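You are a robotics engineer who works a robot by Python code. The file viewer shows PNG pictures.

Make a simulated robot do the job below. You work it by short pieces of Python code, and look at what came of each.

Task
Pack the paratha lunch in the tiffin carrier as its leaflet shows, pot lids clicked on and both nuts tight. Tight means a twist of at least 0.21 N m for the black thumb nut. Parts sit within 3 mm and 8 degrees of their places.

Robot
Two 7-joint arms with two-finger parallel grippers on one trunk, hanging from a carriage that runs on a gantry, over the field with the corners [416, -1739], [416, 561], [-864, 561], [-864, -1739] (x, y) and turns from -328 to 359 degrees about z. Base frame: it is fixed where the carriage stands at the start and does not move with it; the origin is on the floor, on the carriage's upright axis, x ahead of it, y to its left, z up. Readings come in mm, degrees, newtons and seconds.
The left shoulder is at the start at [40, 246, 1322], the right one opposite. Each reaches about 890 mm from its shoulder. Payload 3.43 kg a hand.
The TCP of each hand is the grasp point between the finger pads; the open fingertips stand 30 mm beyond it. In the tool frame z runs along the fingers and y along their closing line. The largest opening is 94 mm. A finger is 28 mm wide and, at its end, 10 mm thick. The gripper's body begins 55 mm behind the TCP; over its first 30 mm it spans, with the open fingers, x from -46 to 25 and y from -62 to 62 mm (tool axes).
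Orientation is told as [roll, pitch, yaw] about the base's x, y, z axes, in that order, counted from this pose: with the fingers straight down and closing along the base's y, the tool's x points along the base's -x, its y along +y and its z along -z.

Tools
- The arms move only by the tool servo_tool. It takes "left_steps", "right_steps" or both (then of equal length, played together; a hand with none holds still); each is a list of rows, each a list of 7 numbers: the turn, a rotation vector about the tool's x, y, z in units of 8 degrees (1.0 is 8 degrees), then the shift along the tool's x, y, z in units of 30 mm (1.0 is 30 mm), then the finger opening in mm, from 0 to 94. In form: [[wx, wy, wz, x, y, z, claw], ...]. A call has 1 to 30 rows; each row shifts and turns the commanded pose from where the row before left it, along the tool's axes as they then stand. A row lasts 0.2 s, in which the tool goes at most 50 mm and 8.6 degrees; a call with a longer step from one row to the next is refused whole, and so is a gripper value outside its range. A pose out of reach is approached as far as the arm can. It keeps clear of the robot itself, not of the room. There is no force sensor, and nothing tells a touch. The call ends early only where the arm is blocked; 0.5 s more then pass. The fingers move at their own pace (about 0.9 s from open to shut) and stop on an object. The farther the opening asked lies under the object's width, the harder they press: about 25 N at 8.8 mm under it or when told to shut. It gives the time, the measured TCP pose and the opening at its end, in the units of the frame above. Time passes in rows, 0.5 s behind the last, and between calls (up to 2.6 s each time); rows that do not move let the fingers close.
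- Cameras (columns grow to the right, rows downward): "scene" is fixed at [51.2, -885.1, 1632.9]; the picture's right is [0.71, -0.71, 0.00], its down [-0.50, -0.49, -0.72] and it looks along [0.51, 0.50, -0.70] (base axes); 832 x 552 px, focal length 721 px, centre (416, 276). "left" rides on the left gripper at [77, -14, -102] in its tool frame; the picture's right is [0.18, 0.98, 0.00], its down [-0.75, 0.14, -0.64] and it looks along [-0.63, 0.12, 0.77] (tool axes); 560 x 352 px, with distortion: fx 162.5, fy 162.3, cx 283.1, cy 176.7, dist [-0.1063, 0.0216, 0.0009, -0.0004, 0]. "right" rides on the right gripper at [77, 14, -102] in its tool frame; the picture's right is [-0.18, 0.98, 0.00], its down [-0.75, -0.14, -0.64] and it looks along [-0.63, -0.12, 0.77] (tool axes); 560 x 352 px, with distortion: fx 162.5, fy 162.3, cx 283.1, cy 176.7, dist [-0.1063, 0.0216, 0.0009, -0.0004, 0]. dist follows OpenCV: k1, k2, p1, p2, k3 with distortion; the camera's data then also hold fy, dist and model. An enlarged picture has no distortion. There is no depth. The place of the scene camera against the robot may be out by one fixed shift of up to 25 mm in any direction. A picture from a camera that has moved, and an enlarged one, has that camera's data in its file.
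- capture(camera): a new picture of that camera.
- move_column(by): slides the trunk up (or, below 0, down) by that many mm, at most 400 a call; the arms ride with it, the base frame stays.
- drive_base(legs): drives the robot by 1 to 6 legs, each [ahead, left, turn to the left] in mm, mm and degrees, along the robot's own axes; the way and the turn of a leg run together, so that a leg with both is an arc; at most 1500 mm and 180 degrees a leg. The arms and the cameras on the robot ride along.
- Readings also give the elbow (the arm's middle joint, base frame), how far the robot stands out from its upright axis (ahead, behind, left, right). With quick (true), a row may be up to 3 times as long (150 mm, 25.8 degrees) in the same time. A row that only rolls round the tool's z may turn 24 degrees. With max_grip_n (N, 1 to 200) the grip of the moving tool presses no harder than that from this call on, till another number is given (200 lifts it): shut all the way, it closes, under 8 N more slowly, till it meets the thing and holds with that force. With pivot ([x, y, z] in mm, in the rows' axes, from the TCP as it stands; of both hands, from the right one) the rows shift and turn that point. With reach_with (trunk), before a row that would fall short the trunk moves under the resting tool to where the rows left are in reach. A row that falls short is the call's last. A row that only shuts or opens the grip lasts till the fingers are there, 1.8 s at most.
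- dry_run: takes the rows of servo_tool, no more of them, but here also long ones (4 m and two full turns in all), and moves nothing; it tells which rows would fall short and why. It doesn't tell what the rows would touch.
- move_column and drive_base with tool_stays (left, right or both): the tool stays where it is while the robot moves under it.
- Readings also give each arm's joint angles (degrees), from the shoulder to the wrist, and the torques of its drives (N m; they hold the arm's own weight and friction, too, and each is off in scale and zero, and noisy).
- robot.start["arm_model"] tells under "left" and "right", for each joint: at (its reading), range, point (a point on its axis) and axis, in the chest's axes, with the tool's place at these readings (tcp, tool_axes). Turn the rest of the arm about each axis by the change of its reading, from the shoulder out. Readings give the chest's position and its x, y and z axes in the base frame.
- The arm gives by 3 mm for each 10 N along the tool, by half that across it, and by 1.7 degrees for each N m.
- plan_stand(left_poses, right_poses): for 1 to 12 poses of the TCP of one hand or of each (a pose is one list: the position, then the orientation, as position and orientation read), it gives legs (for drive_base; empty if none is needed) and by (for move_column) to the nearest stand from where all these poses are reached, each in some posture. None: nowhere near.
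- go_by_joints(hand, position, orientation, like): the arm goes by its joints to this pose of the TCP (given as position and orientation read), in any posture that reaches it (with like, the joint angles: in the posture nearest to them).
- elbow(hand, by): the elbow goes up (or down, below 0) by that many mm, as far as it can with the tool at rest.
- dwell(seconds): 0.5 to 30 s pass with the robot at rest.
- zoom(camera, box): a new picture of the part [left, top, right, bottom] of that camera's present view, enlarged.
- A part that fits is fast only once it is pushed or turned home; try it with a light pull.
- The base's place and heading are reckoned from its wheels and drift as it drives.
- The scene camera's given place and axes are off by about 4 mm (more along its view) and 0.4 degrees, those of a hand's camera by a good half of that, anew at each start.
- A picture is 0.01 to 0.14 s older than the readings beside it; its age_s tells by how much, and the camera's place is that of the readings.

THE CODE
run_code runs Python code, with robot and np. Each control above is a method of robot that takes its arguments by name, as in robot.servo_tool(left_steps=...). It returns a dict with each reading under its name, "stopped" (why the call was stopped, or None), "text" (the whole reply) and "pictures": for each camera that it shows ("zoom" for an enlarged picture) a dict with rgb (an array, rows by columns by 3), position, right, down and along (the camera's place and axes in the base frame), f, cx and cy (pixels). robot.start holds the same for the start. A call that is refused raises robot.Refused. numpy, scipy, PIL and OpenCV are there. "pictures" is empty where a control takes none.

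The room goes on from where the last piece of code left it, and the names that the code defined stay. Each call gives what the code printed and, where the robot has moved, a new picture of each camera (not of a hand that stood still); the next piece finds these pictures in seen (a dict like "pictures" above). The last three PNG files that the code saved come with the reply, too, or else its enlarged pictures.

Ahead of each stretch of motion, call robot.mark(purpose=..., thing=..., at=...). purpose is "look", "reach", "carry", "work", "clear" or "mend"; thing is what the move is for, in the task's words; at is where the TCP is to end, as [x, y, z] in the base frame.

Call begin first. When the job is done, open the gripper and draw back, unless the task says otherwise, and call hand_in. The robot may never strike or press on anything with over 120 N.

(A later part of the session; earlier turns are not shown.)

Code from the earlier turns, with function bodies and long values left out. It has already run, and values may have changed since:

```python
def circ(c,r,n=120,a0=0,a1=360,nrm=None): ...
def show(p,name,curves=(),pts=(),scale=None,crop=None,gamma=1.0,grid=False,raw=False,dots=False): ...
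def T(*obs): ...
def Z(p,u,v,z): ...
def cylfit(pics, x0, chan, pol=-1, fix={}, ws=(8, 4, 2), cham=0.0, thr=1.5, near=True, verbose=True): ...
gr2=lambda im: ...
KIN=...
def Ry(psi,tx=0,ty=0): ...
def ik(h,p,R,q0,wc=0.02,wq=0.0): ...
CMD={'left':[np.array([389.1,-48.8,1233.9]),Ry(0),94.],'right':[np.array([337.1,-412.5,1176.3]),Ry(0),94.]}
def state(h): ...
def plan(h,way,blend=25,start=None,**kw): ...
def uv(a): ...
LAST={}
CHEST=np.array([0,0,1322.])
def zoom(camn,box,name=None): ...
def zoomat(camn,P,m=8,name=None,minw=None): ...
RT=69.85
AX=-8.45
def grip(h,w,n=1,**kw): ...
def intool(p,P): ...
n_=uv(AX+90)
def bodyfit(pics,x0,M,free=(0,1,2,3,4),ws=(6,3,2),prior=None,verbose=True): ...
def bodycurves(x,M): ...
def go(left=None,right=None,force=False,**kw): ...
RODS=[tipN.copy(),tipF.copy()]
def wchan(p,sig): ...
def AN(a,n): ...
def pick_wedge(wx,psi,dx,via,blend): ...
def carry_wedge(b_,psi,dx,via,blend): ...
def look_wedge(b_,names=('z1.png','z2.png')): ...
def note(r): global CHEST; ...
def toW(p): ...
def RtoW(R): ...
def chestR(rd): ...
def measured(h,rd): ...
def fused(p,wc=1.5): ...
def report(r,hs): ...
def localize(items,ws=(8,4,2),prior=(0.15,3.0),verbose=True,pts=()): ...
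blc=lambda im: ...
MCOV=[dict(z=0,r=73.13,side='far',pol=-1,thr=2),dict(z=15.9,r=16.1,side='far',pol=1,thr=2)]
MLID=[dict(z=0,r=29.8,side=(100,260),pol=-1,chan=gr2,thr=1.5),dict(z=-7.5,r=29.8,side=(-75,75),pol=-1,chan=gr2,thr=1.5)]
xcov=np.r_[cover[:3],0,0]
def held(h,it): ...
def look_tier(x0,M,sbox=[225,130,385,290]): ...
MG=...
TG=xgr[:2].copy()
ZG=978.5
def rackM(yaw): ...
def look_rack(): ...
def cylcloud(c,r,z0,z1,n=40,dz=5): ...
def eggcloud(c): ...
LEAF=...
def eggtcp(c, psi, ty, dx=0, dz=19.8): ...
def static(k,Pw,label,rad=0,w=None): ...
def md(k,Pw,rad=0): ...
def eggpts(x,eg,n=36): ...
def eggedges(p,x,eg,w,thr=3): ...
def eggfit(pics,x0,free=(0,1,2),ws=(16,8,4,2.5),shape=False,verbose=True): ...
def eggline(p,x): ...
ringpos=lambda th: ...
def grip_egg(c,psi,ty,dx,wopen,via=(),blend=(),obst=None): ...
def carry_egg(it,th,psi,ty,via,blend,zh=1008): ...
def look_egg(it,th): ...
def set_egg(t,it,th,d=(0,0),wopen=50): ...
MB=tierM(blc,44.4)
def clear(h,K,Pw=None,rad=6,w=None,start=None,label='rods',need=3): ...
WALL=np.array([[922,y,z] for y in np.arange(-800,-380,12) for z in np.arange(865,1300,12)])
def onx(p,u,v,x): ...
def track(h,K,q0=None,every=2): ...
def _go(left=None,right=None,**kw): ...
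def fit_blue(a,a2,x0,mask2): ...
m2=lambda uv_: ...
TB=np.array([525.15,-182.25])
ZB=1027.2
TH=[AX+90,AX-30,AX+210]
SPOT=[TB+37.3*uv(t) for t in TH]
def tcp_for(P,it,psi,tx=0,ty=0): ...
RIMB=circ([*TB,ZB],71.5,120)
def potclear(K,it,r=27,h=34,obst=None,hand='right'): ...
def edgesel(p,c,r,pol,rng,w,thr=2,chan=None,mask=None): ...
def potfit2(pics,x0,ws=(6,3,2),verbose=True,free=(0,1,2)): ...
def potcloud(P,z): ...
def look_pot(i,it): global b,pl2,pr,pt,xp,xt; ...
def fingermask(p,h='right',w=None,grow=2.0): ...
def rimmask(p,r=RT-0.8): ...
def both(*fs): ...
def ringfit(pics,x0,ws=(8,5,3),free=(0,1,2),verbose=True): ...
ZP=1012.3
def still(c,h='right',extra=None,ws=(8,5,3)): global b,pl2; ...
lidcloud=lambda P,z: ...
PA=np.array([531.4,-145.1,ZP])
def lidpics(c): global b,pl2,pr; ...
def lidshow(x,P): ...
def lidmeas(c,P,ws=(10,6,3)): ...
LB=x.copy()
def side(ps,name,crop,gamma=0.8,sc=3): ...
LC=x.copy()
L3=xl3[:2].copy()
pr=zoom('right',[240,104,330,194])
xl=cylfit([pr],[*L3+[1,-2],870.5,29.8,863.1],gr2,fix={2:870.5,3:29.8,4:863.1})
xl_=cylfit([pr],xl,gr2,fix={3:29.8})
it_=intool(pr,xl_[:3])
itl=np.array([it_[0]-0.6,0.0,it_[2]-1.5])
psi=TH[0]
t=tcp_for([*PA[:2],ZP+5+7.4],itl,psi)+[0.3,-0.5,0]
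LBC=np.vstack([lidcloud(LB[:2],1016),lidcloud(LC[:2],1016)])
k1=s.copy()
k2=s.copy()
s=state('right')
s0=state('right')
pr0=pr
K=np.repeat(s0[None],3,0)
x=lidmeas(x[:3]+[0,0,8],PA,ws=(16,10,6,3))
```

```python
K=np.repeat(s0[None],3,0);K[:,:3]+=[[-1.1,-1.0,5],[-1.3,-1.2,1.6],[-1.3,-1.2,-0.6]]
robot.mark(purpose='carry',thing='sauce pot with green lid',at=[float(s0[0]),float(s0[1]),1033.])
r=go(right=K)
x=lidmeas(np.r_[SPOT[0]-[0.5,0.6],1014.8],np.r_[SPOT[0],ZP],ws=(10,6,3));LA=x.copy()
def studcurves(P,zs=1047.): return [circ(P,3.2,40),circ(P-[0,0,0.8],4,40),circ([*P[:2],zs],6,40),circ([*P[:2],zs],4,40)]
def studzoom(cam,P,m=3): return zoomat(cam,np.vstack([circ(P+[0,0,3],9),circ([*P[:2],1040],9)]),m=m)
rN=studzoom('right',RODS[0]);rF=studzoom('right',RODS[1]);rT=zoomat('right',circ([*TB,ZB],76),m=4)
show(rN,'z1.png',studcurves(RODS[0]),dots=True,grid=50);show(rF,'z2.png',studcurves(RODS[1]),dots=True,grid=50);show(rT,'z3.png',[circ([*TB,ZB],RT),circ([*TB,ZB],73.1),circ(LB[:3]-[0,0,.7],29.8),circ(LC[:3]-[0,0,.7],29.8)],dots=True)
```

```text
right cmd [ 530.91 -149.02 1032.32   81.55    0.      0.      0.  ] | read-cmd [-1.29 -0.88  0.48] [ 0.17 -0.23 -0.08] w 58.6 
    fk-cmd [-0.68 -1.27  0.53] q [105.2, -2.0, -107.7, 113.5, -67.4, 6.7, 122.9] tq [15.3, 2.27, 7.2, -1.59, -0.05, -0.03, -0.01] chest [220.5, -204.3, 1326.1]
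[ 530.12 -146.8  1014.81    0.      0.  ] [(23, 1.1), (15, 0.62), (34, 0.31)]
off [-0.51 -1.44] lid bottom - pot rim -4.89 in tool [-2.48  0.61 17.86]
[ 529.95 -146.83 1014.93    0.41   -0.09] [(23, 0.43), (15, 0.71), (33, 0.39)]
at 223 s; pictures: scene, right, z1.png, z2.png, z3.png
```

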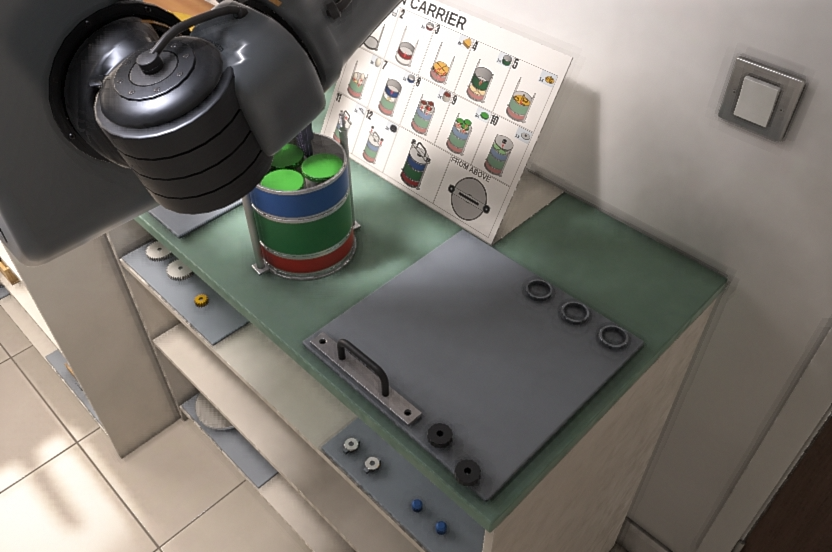

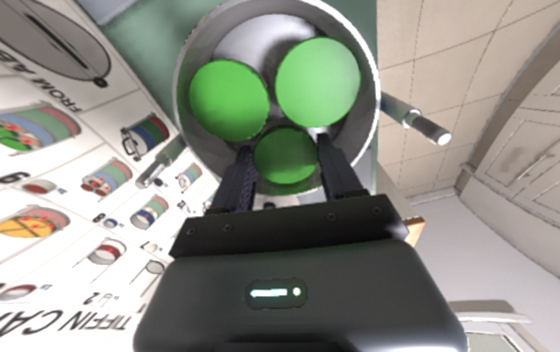

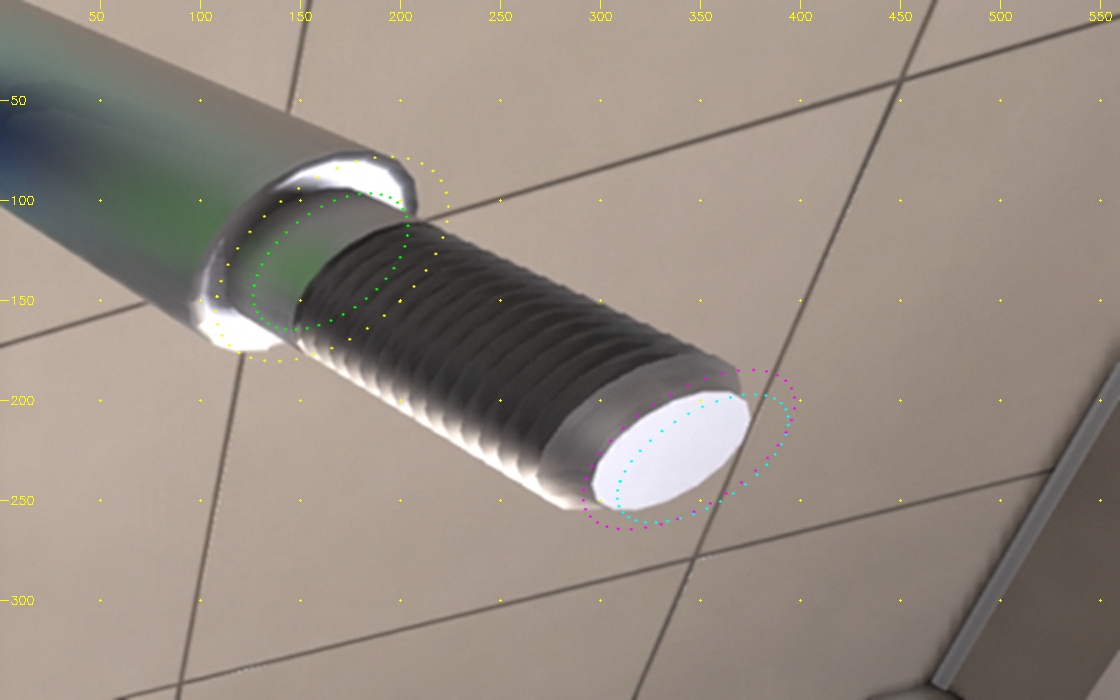

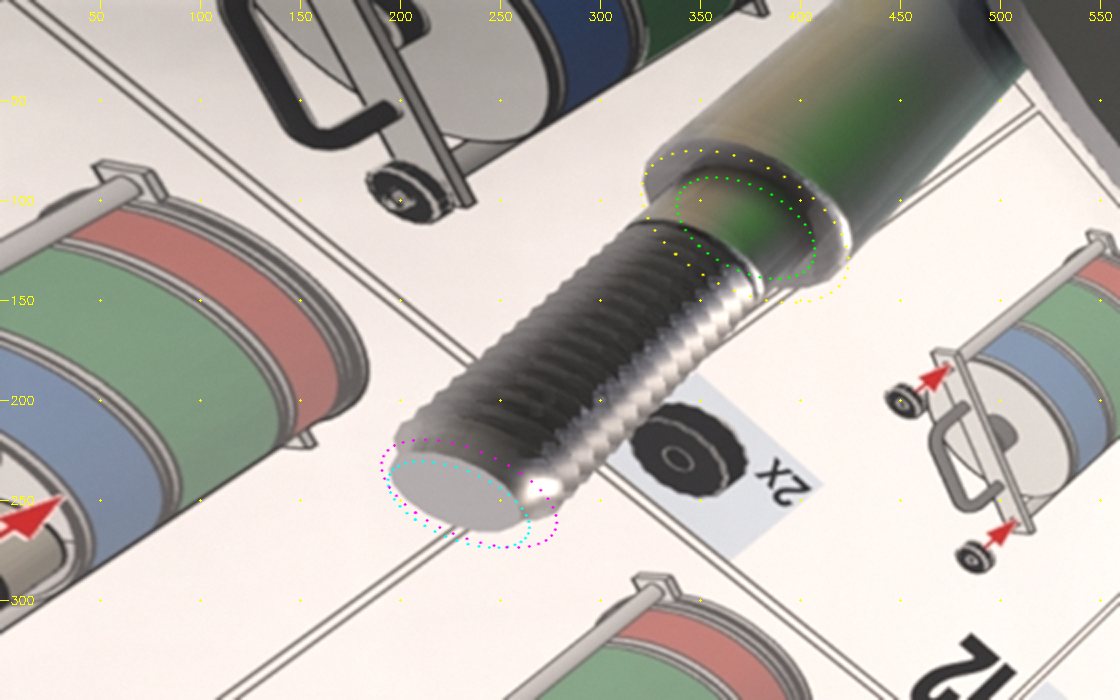

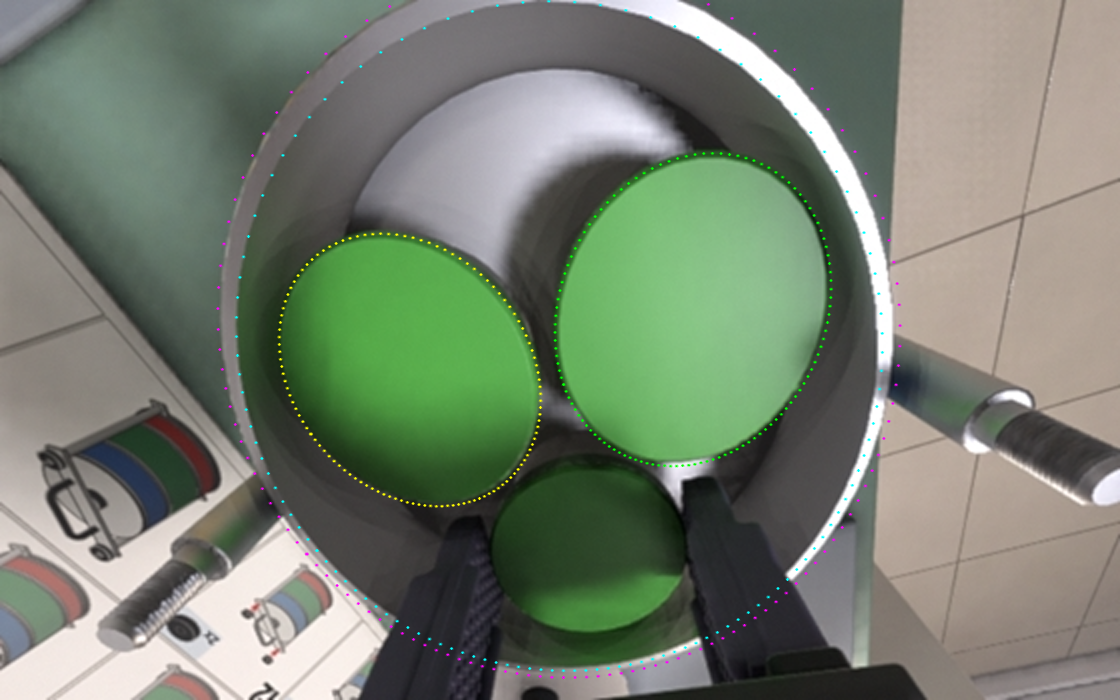

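```python
lN=studzoom('left',RODS[0]);lF=studzoom('left',RODS[1]);sF=studzoom('scene',RODS[1])
show(lN,'z1.png',studcurves(RODS[0]),dots=True,grid=50);show(lF,'z2.png',studcurves(RODS[1]),dots=True,grid=50);show(sF,'z3.png',studcurves(RODS[1]),dots=True,grid=50)
print(KIN['right']['lim']);print(LAST['right_elbow'],LAST['trunk travel left (down, up)'])
tg=[('handle',409.5,-440,918,90),('handle up',470,-420,990,100),('mid',570,-320,1110,150),('carrier hi',524,-183.5,1125,171.5),('nut1',411,-575,900,130),('nut2',397,-632,900,130),('nut2 up',450,-600,960,130),('N hi',442.4,-171.5,1112,180),('N lo',442.4,-171.5,1080,180),('F',605,-196,1105,180)]
for dx,dy,dz in [(0,0,0),(0,0,150),(0,0,250),(-80,0,150),(-130,0,100),(-100,-50,150)]:
    print('stand',dx,dy,dz);q=np.array(LAST['right_joint angles'])
    for nme,x_,y_,z_,ps in tg:
        q,e,m=ik('right',np.array([x_,y_,z_])-CHEST-[dx,dy,dz],Ry(ps),[100,40,-120,120,-62,0,0],wc=0.02,wq=0.002);print('   ',nme,np.round(q).astype(int).tolist(),round(e),round(m))
```

```text
[[ -66.  170.]
 [ -23.  147.]
 [-147.  147.]
 [   2.  144.]
 [ -84.   84.]
 [-115.  115.]
 [-172.  172.]]
[588.7, -408.8, 1405.0] [-478.0, 303.0]
stand 0 0 0
    handle [57, 58, -97, 144, -83, -37, 84] 8 0
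    handle up [82, 52, -101, 144, -84, -15, 82] 15 0
    mid [124, 28, -116, 131, -64, 16, 40] 0 13
    carrier hi [125, 5, -107, 123, -59, 21, 38] 0 21
    nut1 [33, 91, -77, 138, -56, -30, -3] 0 6
    nut2 [32, 101, -81, 134, -45, -24, -16] 0 10
    nut2 up [-8, 103, -26, 139, -57, -16, 2] 0 5
    N hi [124, -2, -101, 132, -58, 17, 45] 0 12
    N lo [119, -4, -104, 131, -59, 12, 45] 0 13
    F [121, 7, -114, 112, -60, 21, 14] 0 24
stand 0 0 150
    handle [29, 57, -87, 119, -53, -50, 44] 0 25
    handle up [64, 50, -110, 126, -64, -37, 60] 0 18
    mid [98, 26, -119, 122, -64, -7, 33] 0 20
    carrier hi [101, 0, -116, 116, -62, -1, 32] 0 22
    nut1 [18, 74, -79, 113, -35, -35, -21] 0 31
    nut2 [15, 81, -79, 110, -29, -27, -28] 0 34
    nut2 up [30, 81, -80, 118, -46, -29, -15] 0 26
    N hi [97, -8, -115, 123, -64, -7, 37] 0 15
    N lo [91, -7, -117, 119, -65, -12, 34] 0 16
    F [97, 5, -117, 103, -63, 1, 7] 0 21
stand 0 0 250
    handle [14, 50, -79, 100, -34, -48, 19] 0 44
    handle up [36, 49, -91, 108, -55, -44, 35] 0 29
    mid [79, 26, -116, 110, -64, -19, 21] 0 20
    carrier hi [83, 1, -118, 105, -64, -14, 21] 0 20
    nut1 [13, 61, -79, 93, -26, -31, -32] 0 51
    nut2 [11, 66, -79, 90, -23, -24, -35] 0 54
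    nut2 up [20, 69, -79, 100, -36, -28, -26] 0 44
    N hi [78, -5, -120, 110, -67, -21, 24] 0 17
    N lo [71, -4, -120, 105, -67, -25, 19] 0 17
    F [79, 5, -115, 90, -64, -11, -4] 0 20
stand -80 0 150
    handle [45, 52, -95, 111, -57, -39, 48] 0 27
    handle up [70, 46, -110, 115, -63, -26, 54] 0 21
    mid [98, 24, -118, 107, -64, 0, 21] 0 20
    carrier hi [100, 3, -117, 103, -62, 4, 18] 0 22
    nut1 [31, 68, -82, 105, -46, -29, -17] 0 38
    nut2 [27, 74, -80, 103, -41, -24, -24] 0 41
    nut2 up [46, 73, -88, 108, -54, -23, -12] 0 30
    N hi [98, -2, -116, 113, -63, -2, 23] 0 21
    N lo [93, -2, -117, 110, -64, -6, 19] 0 20
    F [95, 3, -117, 86, -64, 7, -6] 0 20
stand -130 0 100
    handle [63, 50, -105, 113, -62, -29, 58] 0 22
    handle up [83, 44, -114, 113, -65, -16, 57] 0 19
    mid [105, 22, -120, 100, -64, 9, 17] 0 20
    carrier hi [107, 3, -117, 97, -62, 14, 12] 0 22
    nut1 [48, 68, -90, 106, -55, -24, -10] 0 29
    nut2 [42, 75, -85, 104, -52, -20, -18] 0 32
    nut2 up [65, 71, -98, 107, -62, -17, -7] 0 22
    N hi [107, 1, -115, 110, -61, 8, 17] 0 23
    N lo [101, 0, -116, 107, -62, 3, 15] 0 22
    F [101, 1, -118, 78, -64, 17, -12] 0 20
stand -100 -50 150
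    handle [52, 42, -102, 107, -60, -37, 58] 0 24
    handle up [73, 36, -113, 110, -63, -23, 61] 0 21
    mid [97, 16, -118, 99, -63, 3, 22] 0 21
    carrier hi [98, -5, -115, 91, -64, 8, 15] 0 18
    nut1 [37, 61, -86, 104, -51, -32, -9] 0 33
    nut2 [32, 68, -82, 104, -46, -28, -18] 0 38
    nut2 up [54, 65, -94, 108, -57, -25, -4] 0 27
    N hi [97, -8, -114, 102, -64, 2, 19] 0 15
    N lo [91, -8, -115, 99, -65, -3, 16] 0 15
    F [93, -6, -116, 73, -65, 11, -10] 0 17
at 223 s; pictures: z1.png, z2.png, z3.png
```

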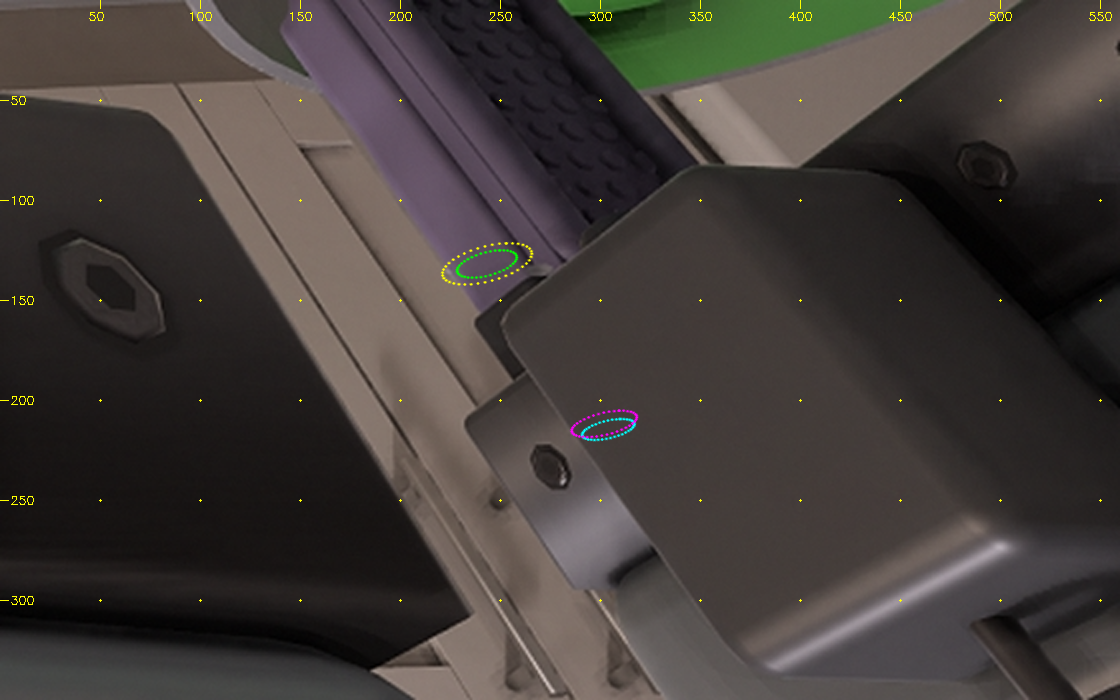

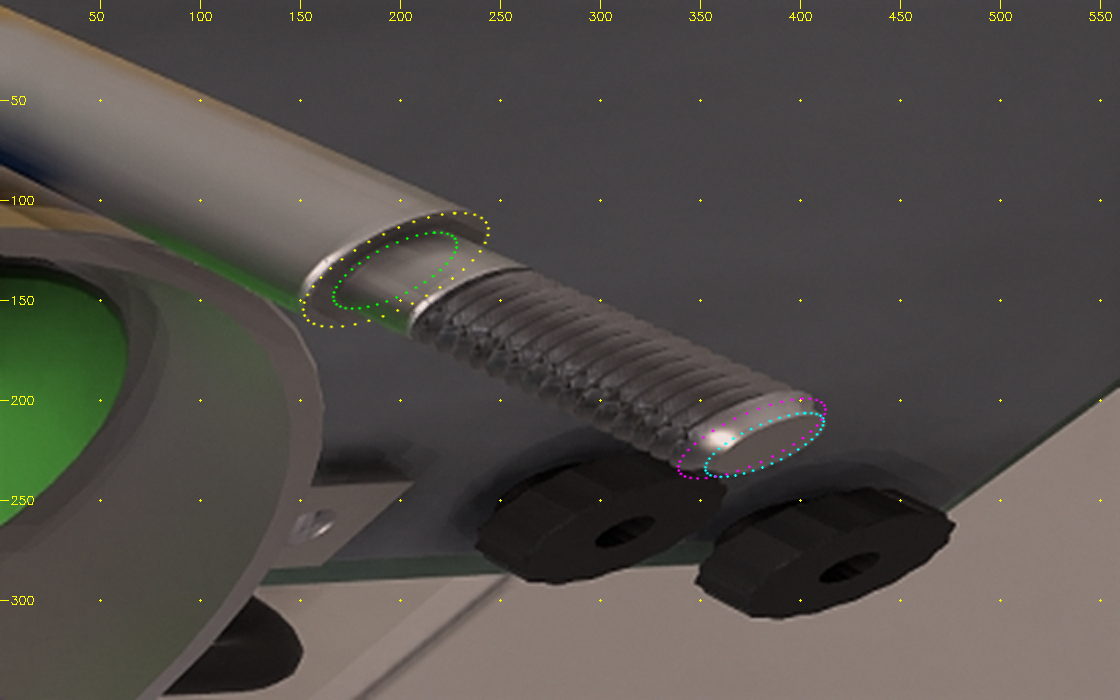

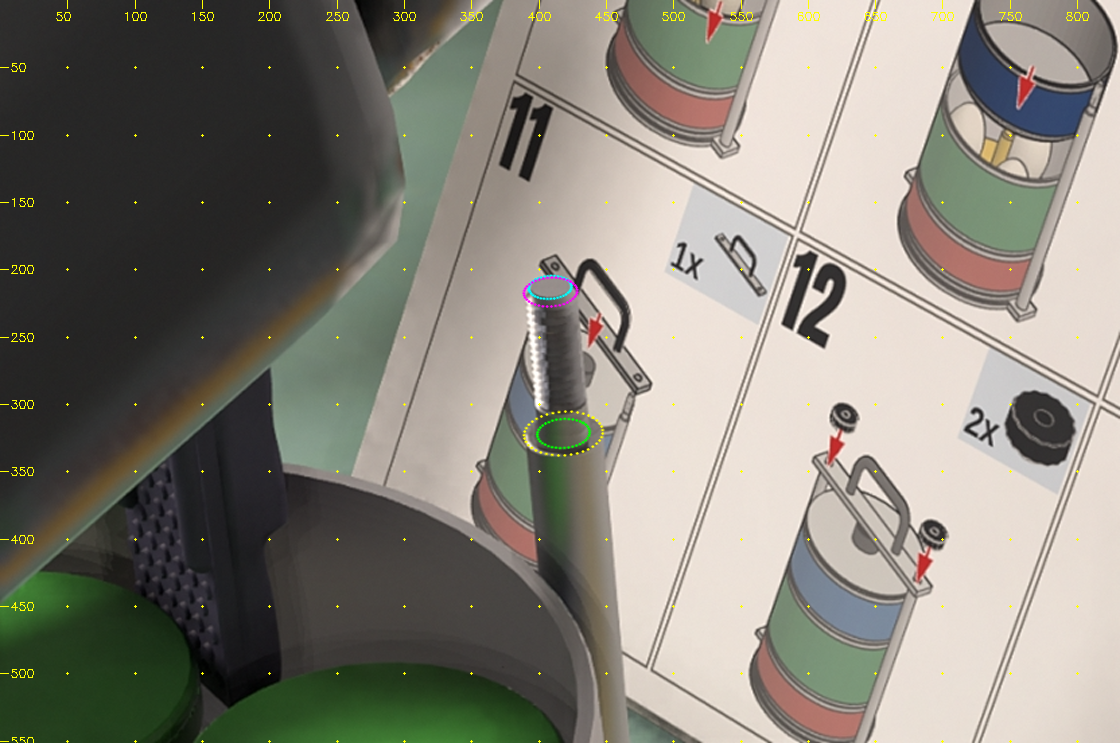

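```python
robot.mark(purpose='clear',thing='green lid',at=[531.,-149.,1222.])
r=grip('right',65)
c0=np.array(LAST['chest position']);pl_0=np.array(LAST['left_position']);pr_0=np.array(LAST['right_position'])
r=robot.move_column(by=190,tool_stays='left');print(r['text'])
dz=r['right_position'][2]-pr_0[2]
CMD['right'][0]=CMD['right'][0]+[0,0,190.]
note(r);report(r,['left','right']);print(dz,np.array(r['left_position'])-pl_0,np.array(r['chest position'])-c0)
```

```text
right cmd [ 530.91 -149.02 1032.32   81.55    0.      0.     65.  ] | read-cmd [-1.39 -0.88  0.58] [ 0.18 -0.13 -0.08] w 64.9 
    fk-cmd [-0.84 -0.65  1.02] q [105.2, -2.0, -107.6, 113.5, -67.4, 6.7, 122.9] tq [15.33, 2.73, 7.35, -1.84, -0.1, 0.03, 0.02] chest [220.5, -204.3, 1326.1]
time_s: 227.3
left_position: [639.9, 59.8, 1094.1]
left_orientation: [-0.1, 0.2, 165.3]
left_width: 50.4
left_joint angles: [96.6, 44.4, -129.4, 108.8, -55.3, -6.3, -43.7]
left_joint torques: [16.18, -0.98, 5.21, 0.42, -0.14, 0.06, 0.06]
left_elbow: [522.2, 258.7, 1525.2]
right_position: [530.0, -148.3, 1222.8]
right_orientation: [-0.1, -0.2, 81.5]
right_width: 64.9
right_joint angles: [105.3, -2.1, -107.7, 113.4, -67.2, 6.8, 122.9]
right_joint torques: [15.33, 2.77, 7.2, -1.23, -0.14, 0.15, 0.05]
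right_elbow: [586.0, -408.6, 1596.7]
trunk travel left (down, up): [-668.0, 113.0]
robot x, y, heading: [222.3, -201.2, 0.1]
stands out: [522.0, 94.0, 549.0, 308.0]
chest position: [220.6, -204.1, 1514.4]
chest axes: [[1.0, -0.0023, 0.0], [0.0023, 1.0, 0.0], [0.0, 0.0, 1.0]]
left cmd [ 640.3   60.2 1095.   165.     0.     0.    50. ] | read-cmd [-0.47 -0.86 -0.9 ] [ 0.05 -0.22  0.27] w 50.4 
    fk-cmd [ 0.66 -0.74 -2.01] q [96.6, 44.4, -129.4, 108.8, -55.3, -6.3, -43.7] tq [16.18, -0.98, 5.21, 0.42, -0.14, 0.06, 0.06] chest [220.6, -204.1, 1514.4]
right cmd [ 530.91 -149.02 1222.32   81.55    0.      0.     65.  ] | read-cmd [-1.09  0.32  0.48] [ 0.18 -0.13 -0.08] w 64.9 
    fk-cmd [-0.65  0.23 -0.76] q [105.3, -2.1, -107.7, 113.4, -67.2, 6.8, 122.9] tq [15.33, 2.77, 7.2, -1.23, -0.14, 0.15, 0.05] chest [220.6, -204.1, 1514.4]
189.89999999999986 [ 0.3 -1.3  0.4] [  0.1   0.2 188.3]
at 227 s; pictures: scene, right
```

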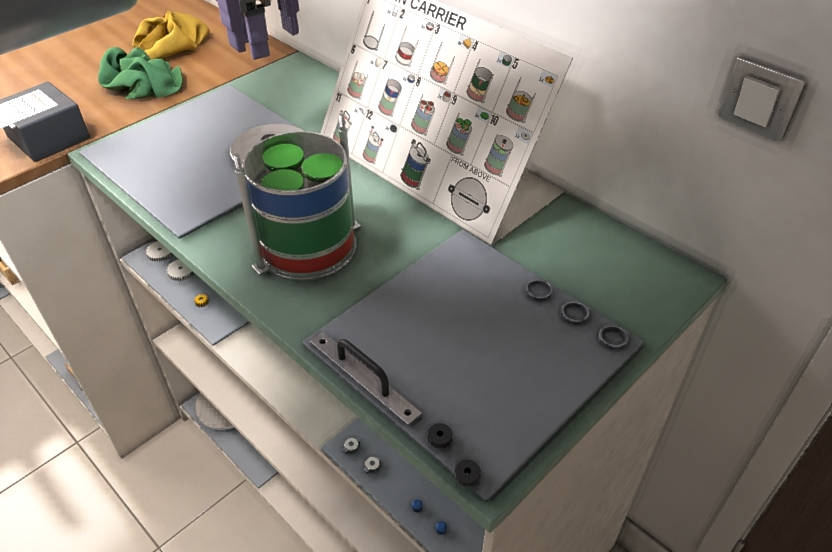

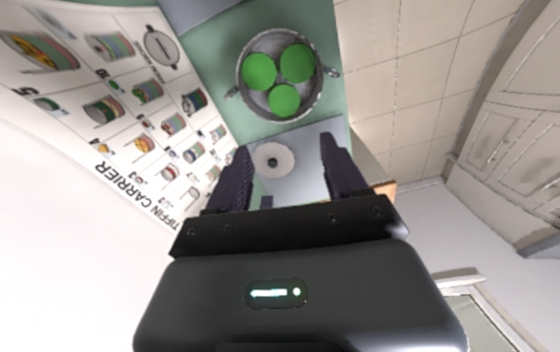

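```python
rT=zoom('right',[215,22,350,128]);sT=zoom('scene',[222,100,372,210]);lT=zoom('left',[385,135,500,225])
xt=bodyfit([rT],[*TB,ZB,0,0],[dict(z=0,r=73.1,side='all',pol=0,thr=3)],free=(0,1),ws=(5,3,2))
MLT=[dict(z=0,r=29.8,side='all',pol=-1,chan=gr2,thr=1.5)]
for i,L in enumerate((LA,LB,LC)):
    xl=bodyfit([rT],[*(L[:2]+xt[:2]-TB),1014.0,0,0],MLT,free=(0,1),ws=(5,3,2),verbose=False);d=xl[:2]-xt[:2]
    print(i,'top view: radius',np.hypot(*d).round(2),'angle-AX',(np.degrees(np.arctan2(d[1],d[0]))-AX).round(1),'off',d-(SPOT[i]-TB))
show(rT,'z1.png',[circ([*(SPOT[i]+xt[:2]-TB),1014],29.8) for i in range(3)]+[circ(xt[:3],73.1)],dots=True)
show(sT,'z2.png',[circ([*SPOT[i],1014.7],29.8) for i in range(3)]+studcurves(RODS[0]),dots=True)
lf=zoom('scene',[405,88,520,165]);show(lf,'z3.png')
```

```text
[ 524.75 -181.95 1027.2     0.      0.  ] [(86, 0.58)]
0 top view: radius 34.88 angle-AX 90.4 off [-0.57 -2.36]
1 top view: radius 38.06 angle-AX -31.8 off [-0.17 -1.41]
2 top view: radius 37.99 angle-AX -148.8 off [-0.35 -0.97]
at 227 s; pictures: z1.png, z2.png, z3.png
```

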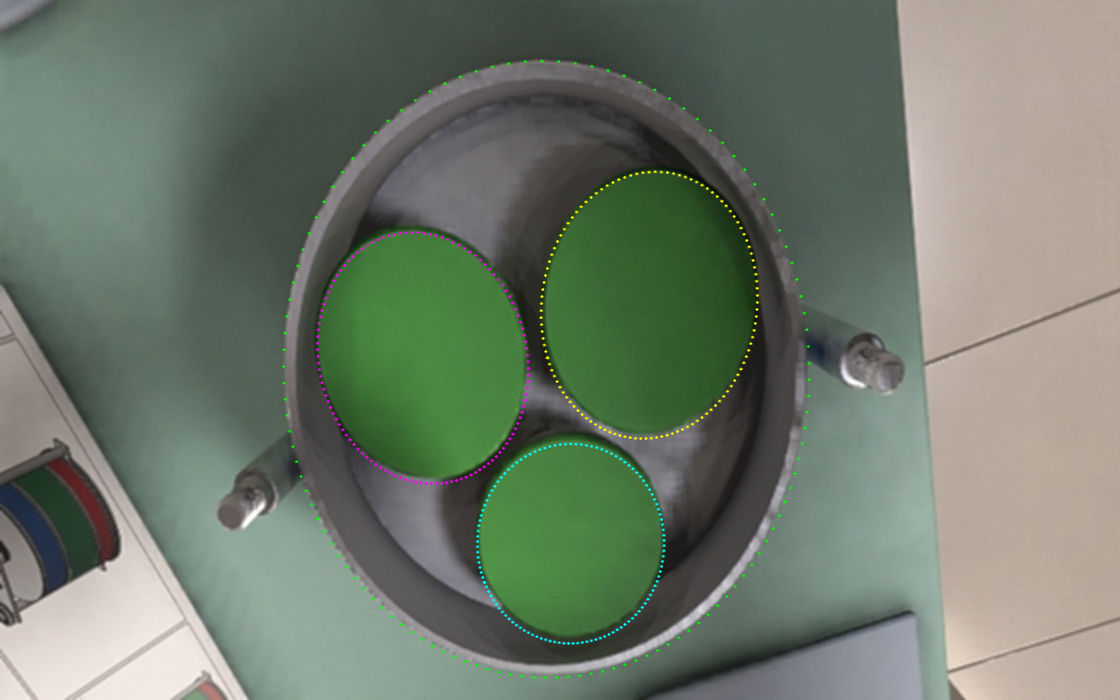

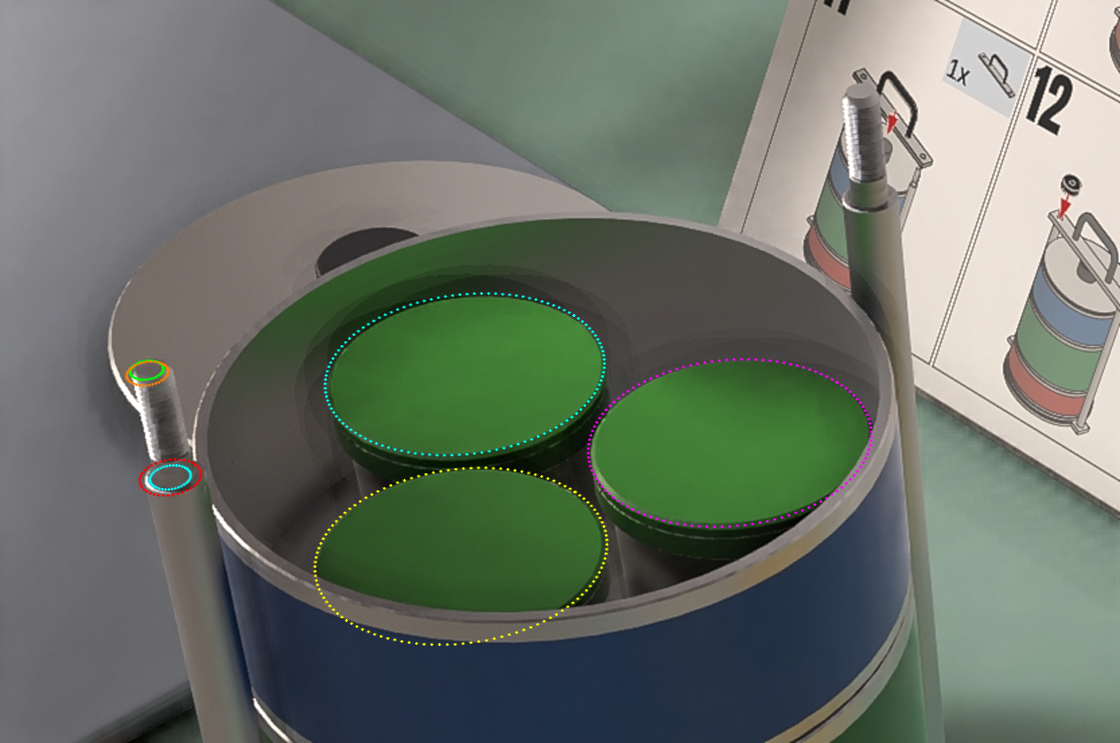

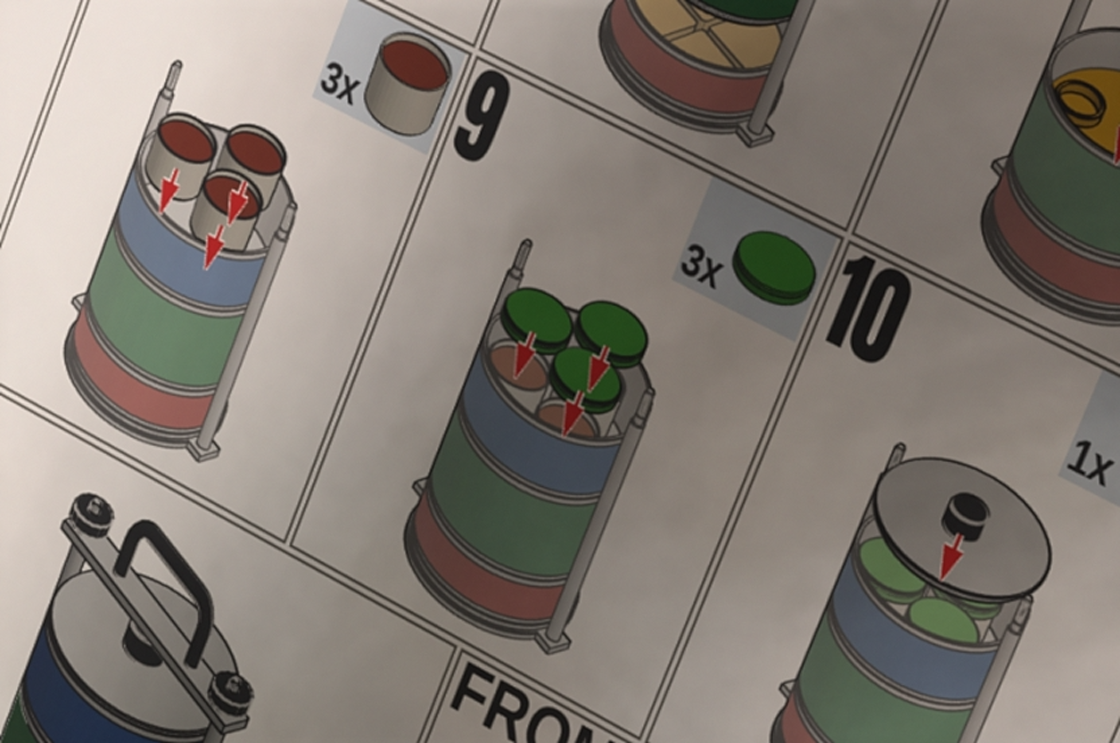

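```python
# relocate the left hand on the tier after the trunk move
lA=zoom('left',[355,105,500,225]);lF=studzoom('left',RODS[1])
MBL=MB[:2]+[dict(z=0,r=73.1,side='far',pol=0,thr=1.5)]
localize([(lA,np.r_[TB,ZB,0,0],MBL),(lA,np.r_[TG,ZG,0,0],MG[:2])],ws=(6,4,2))
xs=bodyfit([sT],[*TB,ZB,0,0],MB[:2]+[dict(z=0,r=73.1,side='far',pol=0,thr=1.5)],free=(0,1,2),ws=(4,2))
rT2=zoom('right',[230,25,330,125])
M2=[dict(z=0,r=73.1,side='all',pol=0,thr=3),dict(z=0,r=RT,side='all',pol=1,thr=1.5)]
xt=bodyfit([rT2],[*TB,ZB,0,0],M2,free=(0,1,2),ws=(4,2))
MLS=[dict(z=0,r=29.8,side=(95,265),pol=-1,chan=gr2,thr=1.5),dict(z=-7.5,r=29.8,side=(-85,85),pol=-1,chan=gr2,thr=1.5)]
res=[]
for i,L in enumerate((LA,LB,LC)):
    c=np.r_[L[:2],1014.7]
    ps=zoomat('scene',circ(c,40),m=3,minw=75);pl_=zoomat('left',circ(c,36),m=3,minw=60)
    for p in (ps,pl_): p['mask']=rimmask(p)
    a1=bodyfit([ps],np.r_[c,0,0],MLID,free=(0,1),ws=(8,5,3),verbose=False);a2=bodyfit([pl_],np.r_[c,0,0],MLID,free=(0,1),ws=(8,5,3),verbose=False);a3=bodyfit([ps,pl_],np.r_[c,0,0],MLID,free=(0,1,2),ws=(8,5,3),verbose=False)
    a4=bodyfit([rT2],np.r_[c+[*(xt[:2]-TB),xt[2]-ZB],0,0],MLS,free=(0,1),ws=(5,3,2),verbose=False)
    print(i,'scene',a1[:2]-SPOT[i],'left',a2[:2]-SPOT[i],'both',a3[:2]-SPOT[i],a3[2].round(2),'top',a4[:2]-xt[:2]-(SPOT[i]-TB));res.append(a4)
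show(rT2,'z1.png',[c for a in res for c in bodycurves(a,MLS)[:1]]+bodycurves(xt,M2),dots=True)
```

```text
('left', 98) delta [-0.    0.   -0.    0.24  0.76  0.32] -> tcp [ 640.46   60.62 1094.88] [(41, 0.25), (44, 0.71), (43, 0.24), (44, 0.14), (44, 0.24)]
[ 527.67 -178.66 1023.9     0.      0.  ] [(43, 0.19), (16, 0.53), (47, 0.27)]
[ 524.95 -182.37 1025.2     0.      0.  ] [(112, 0.44), (119, 0.24)]
0 scene [-0.75 -1.02] left [-1.47 -3.08] both [-1.11 -1.65] 1015.17 top [-0.48 -0.96]
1 scene [-0.25 -0.97] left [-0.67 -2.09] both [-0.51 -1.43] 1015.06 top [ 0.08 -0.97]
2 scene [ 0.26 -0.65] left [-1.04 -1.66] both [-0.62 -0.48] 1015.04 top [-0.7  -0.53]
at 227 s; pictures: z1.png
```

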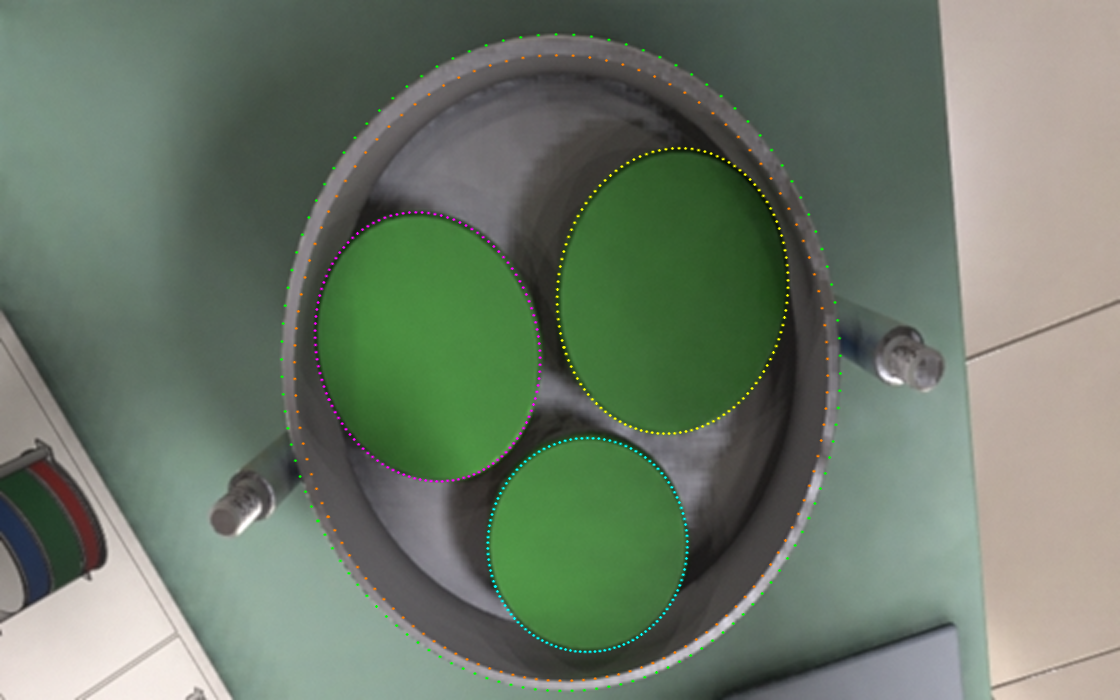

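```python
lN=studzoom('left',RODS[0]);sN=studzoom('scene',RODS[0]);rN2=studzoom('right',RODS[0])
show(lN,'z1.png',studcurves(RODS[0]),dots=True,grid=25,crop=(180,80,400,260));show(sN,'z2.png',studcurves(RODS[0]),dots=True,grid=25,crop=(300,170,540,380))
lc=zoomat('left',circ([640.3,60.2,877.6],80),m=3);xc=bodyfit([lc],[640.3,60.2,877.6,0,0],[dict(z=0,r=73.13,side='all',pol=-1,thr=2)],free=(0,1),ws=(6,3,2))
show(lc,'z3.png',bodycurves(xc,MCOV),dots=True,grid=50);print(xcov)
```

```text
[639.69  60.56 877.6    0.     0.  ] [(120, 0.28)]
[640.29  60.23 877.63   0.     0.  ]
at 227 s; pictures: z1.png, z2.png, z3.png
```

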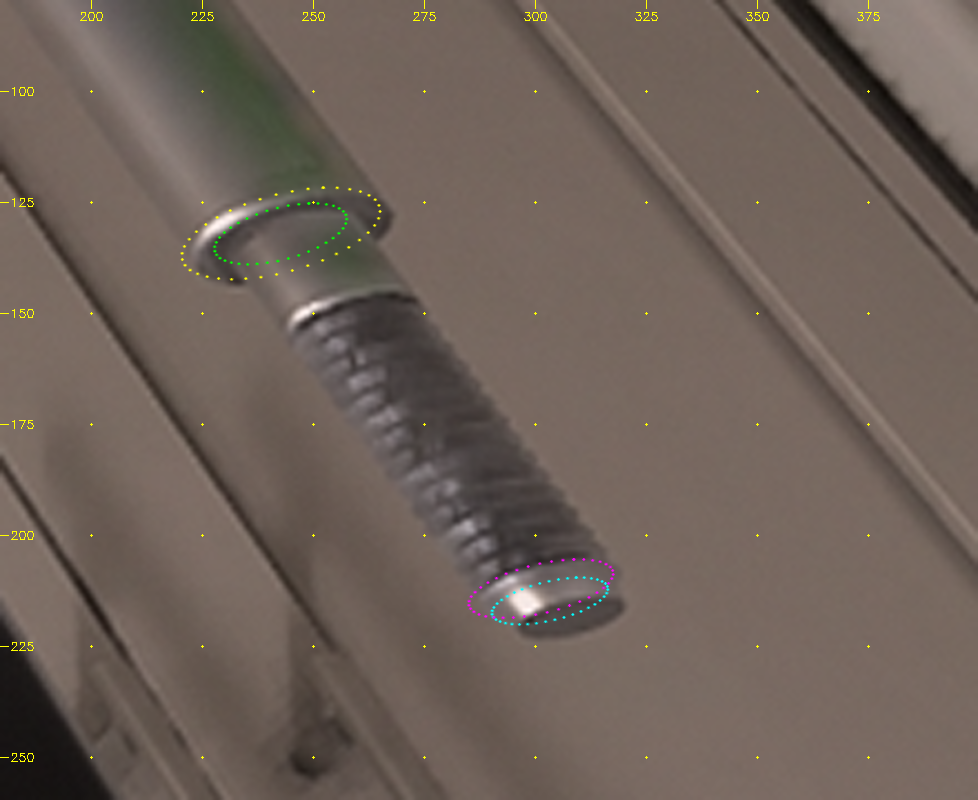

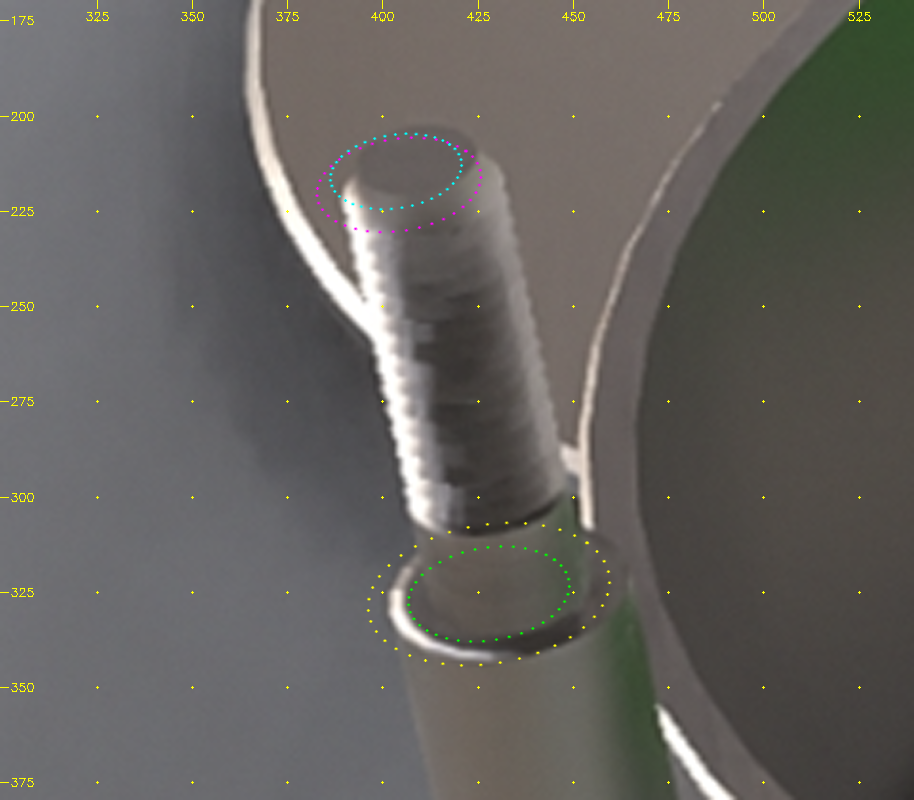

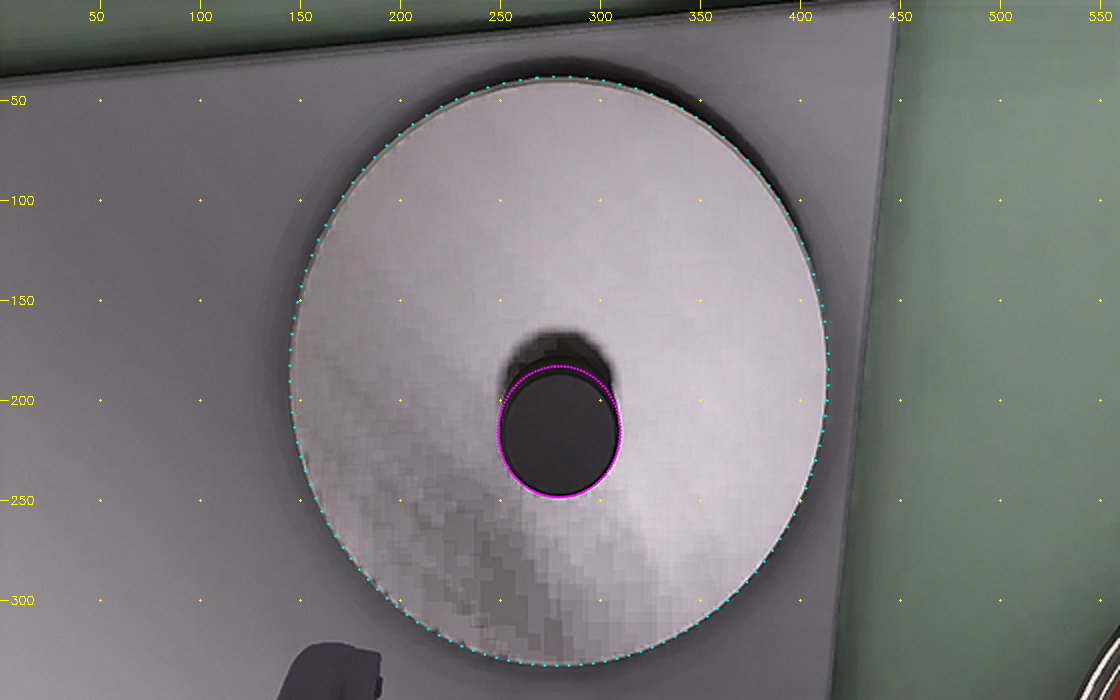

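```python
tN=T((lN,308,218.5),(sN,409,211.5));print(tN)
sF=studzoom('scene',RODS[1]);tF0=RODS[1]
for z_ in (1071.5,1072,1072.7):
    a_=Z(rN,335.5,225,z_);b_=Z(rF,229,245.5,z_);print(z_,a_,b_,np.linalg.norm(a_-b_),np.degrees(np.arctan2(*(b_-a_)[1::-1])))
HN=np.array([409.55,-358.45,876.]);HF=np.array([409.4,-522.0,876.])
sH=zoom('scene',[298,318,432,432]);show(sH,'z1.png',[circ(HN,4.5),circ(HF,4.5)],dots=True,grid=50,gamma=0.7)
sU=zoom('scene',[415,415,495,492]);show(sU,'z2.png',[circ([411.1,-575.25,884.4],14),circ([397.1,-632,884.4],14)],dots=True,grid=50,gamma=0.5)
show(lF,'z3.png',studcurves(RODS[1]),dots=True,grid=25,crop=(140,90,440,260))
```

```text
(array([ 442.77, -172.3 , 1073.65]), [0.44, 0.44])
1071.5 [ 442.68 -171.55 1071.5 ] [ 606.23 -196.04 1071.5 ] 165.36776917849778 -8.518167405971628
1072 [ 443.17 -171.97 1072.  ] [ 605.45 -196.28 1072.  ] 164.0881095216535 -8.518167405971628
1072.7 [ 443.85 -172.57 1072.7 ] [ 604.35 -196.61 1072.7 ] 162.2965860020713 -8.51816740597162
at 227 s; pictures: z1.png, z2.png, z3.png
```

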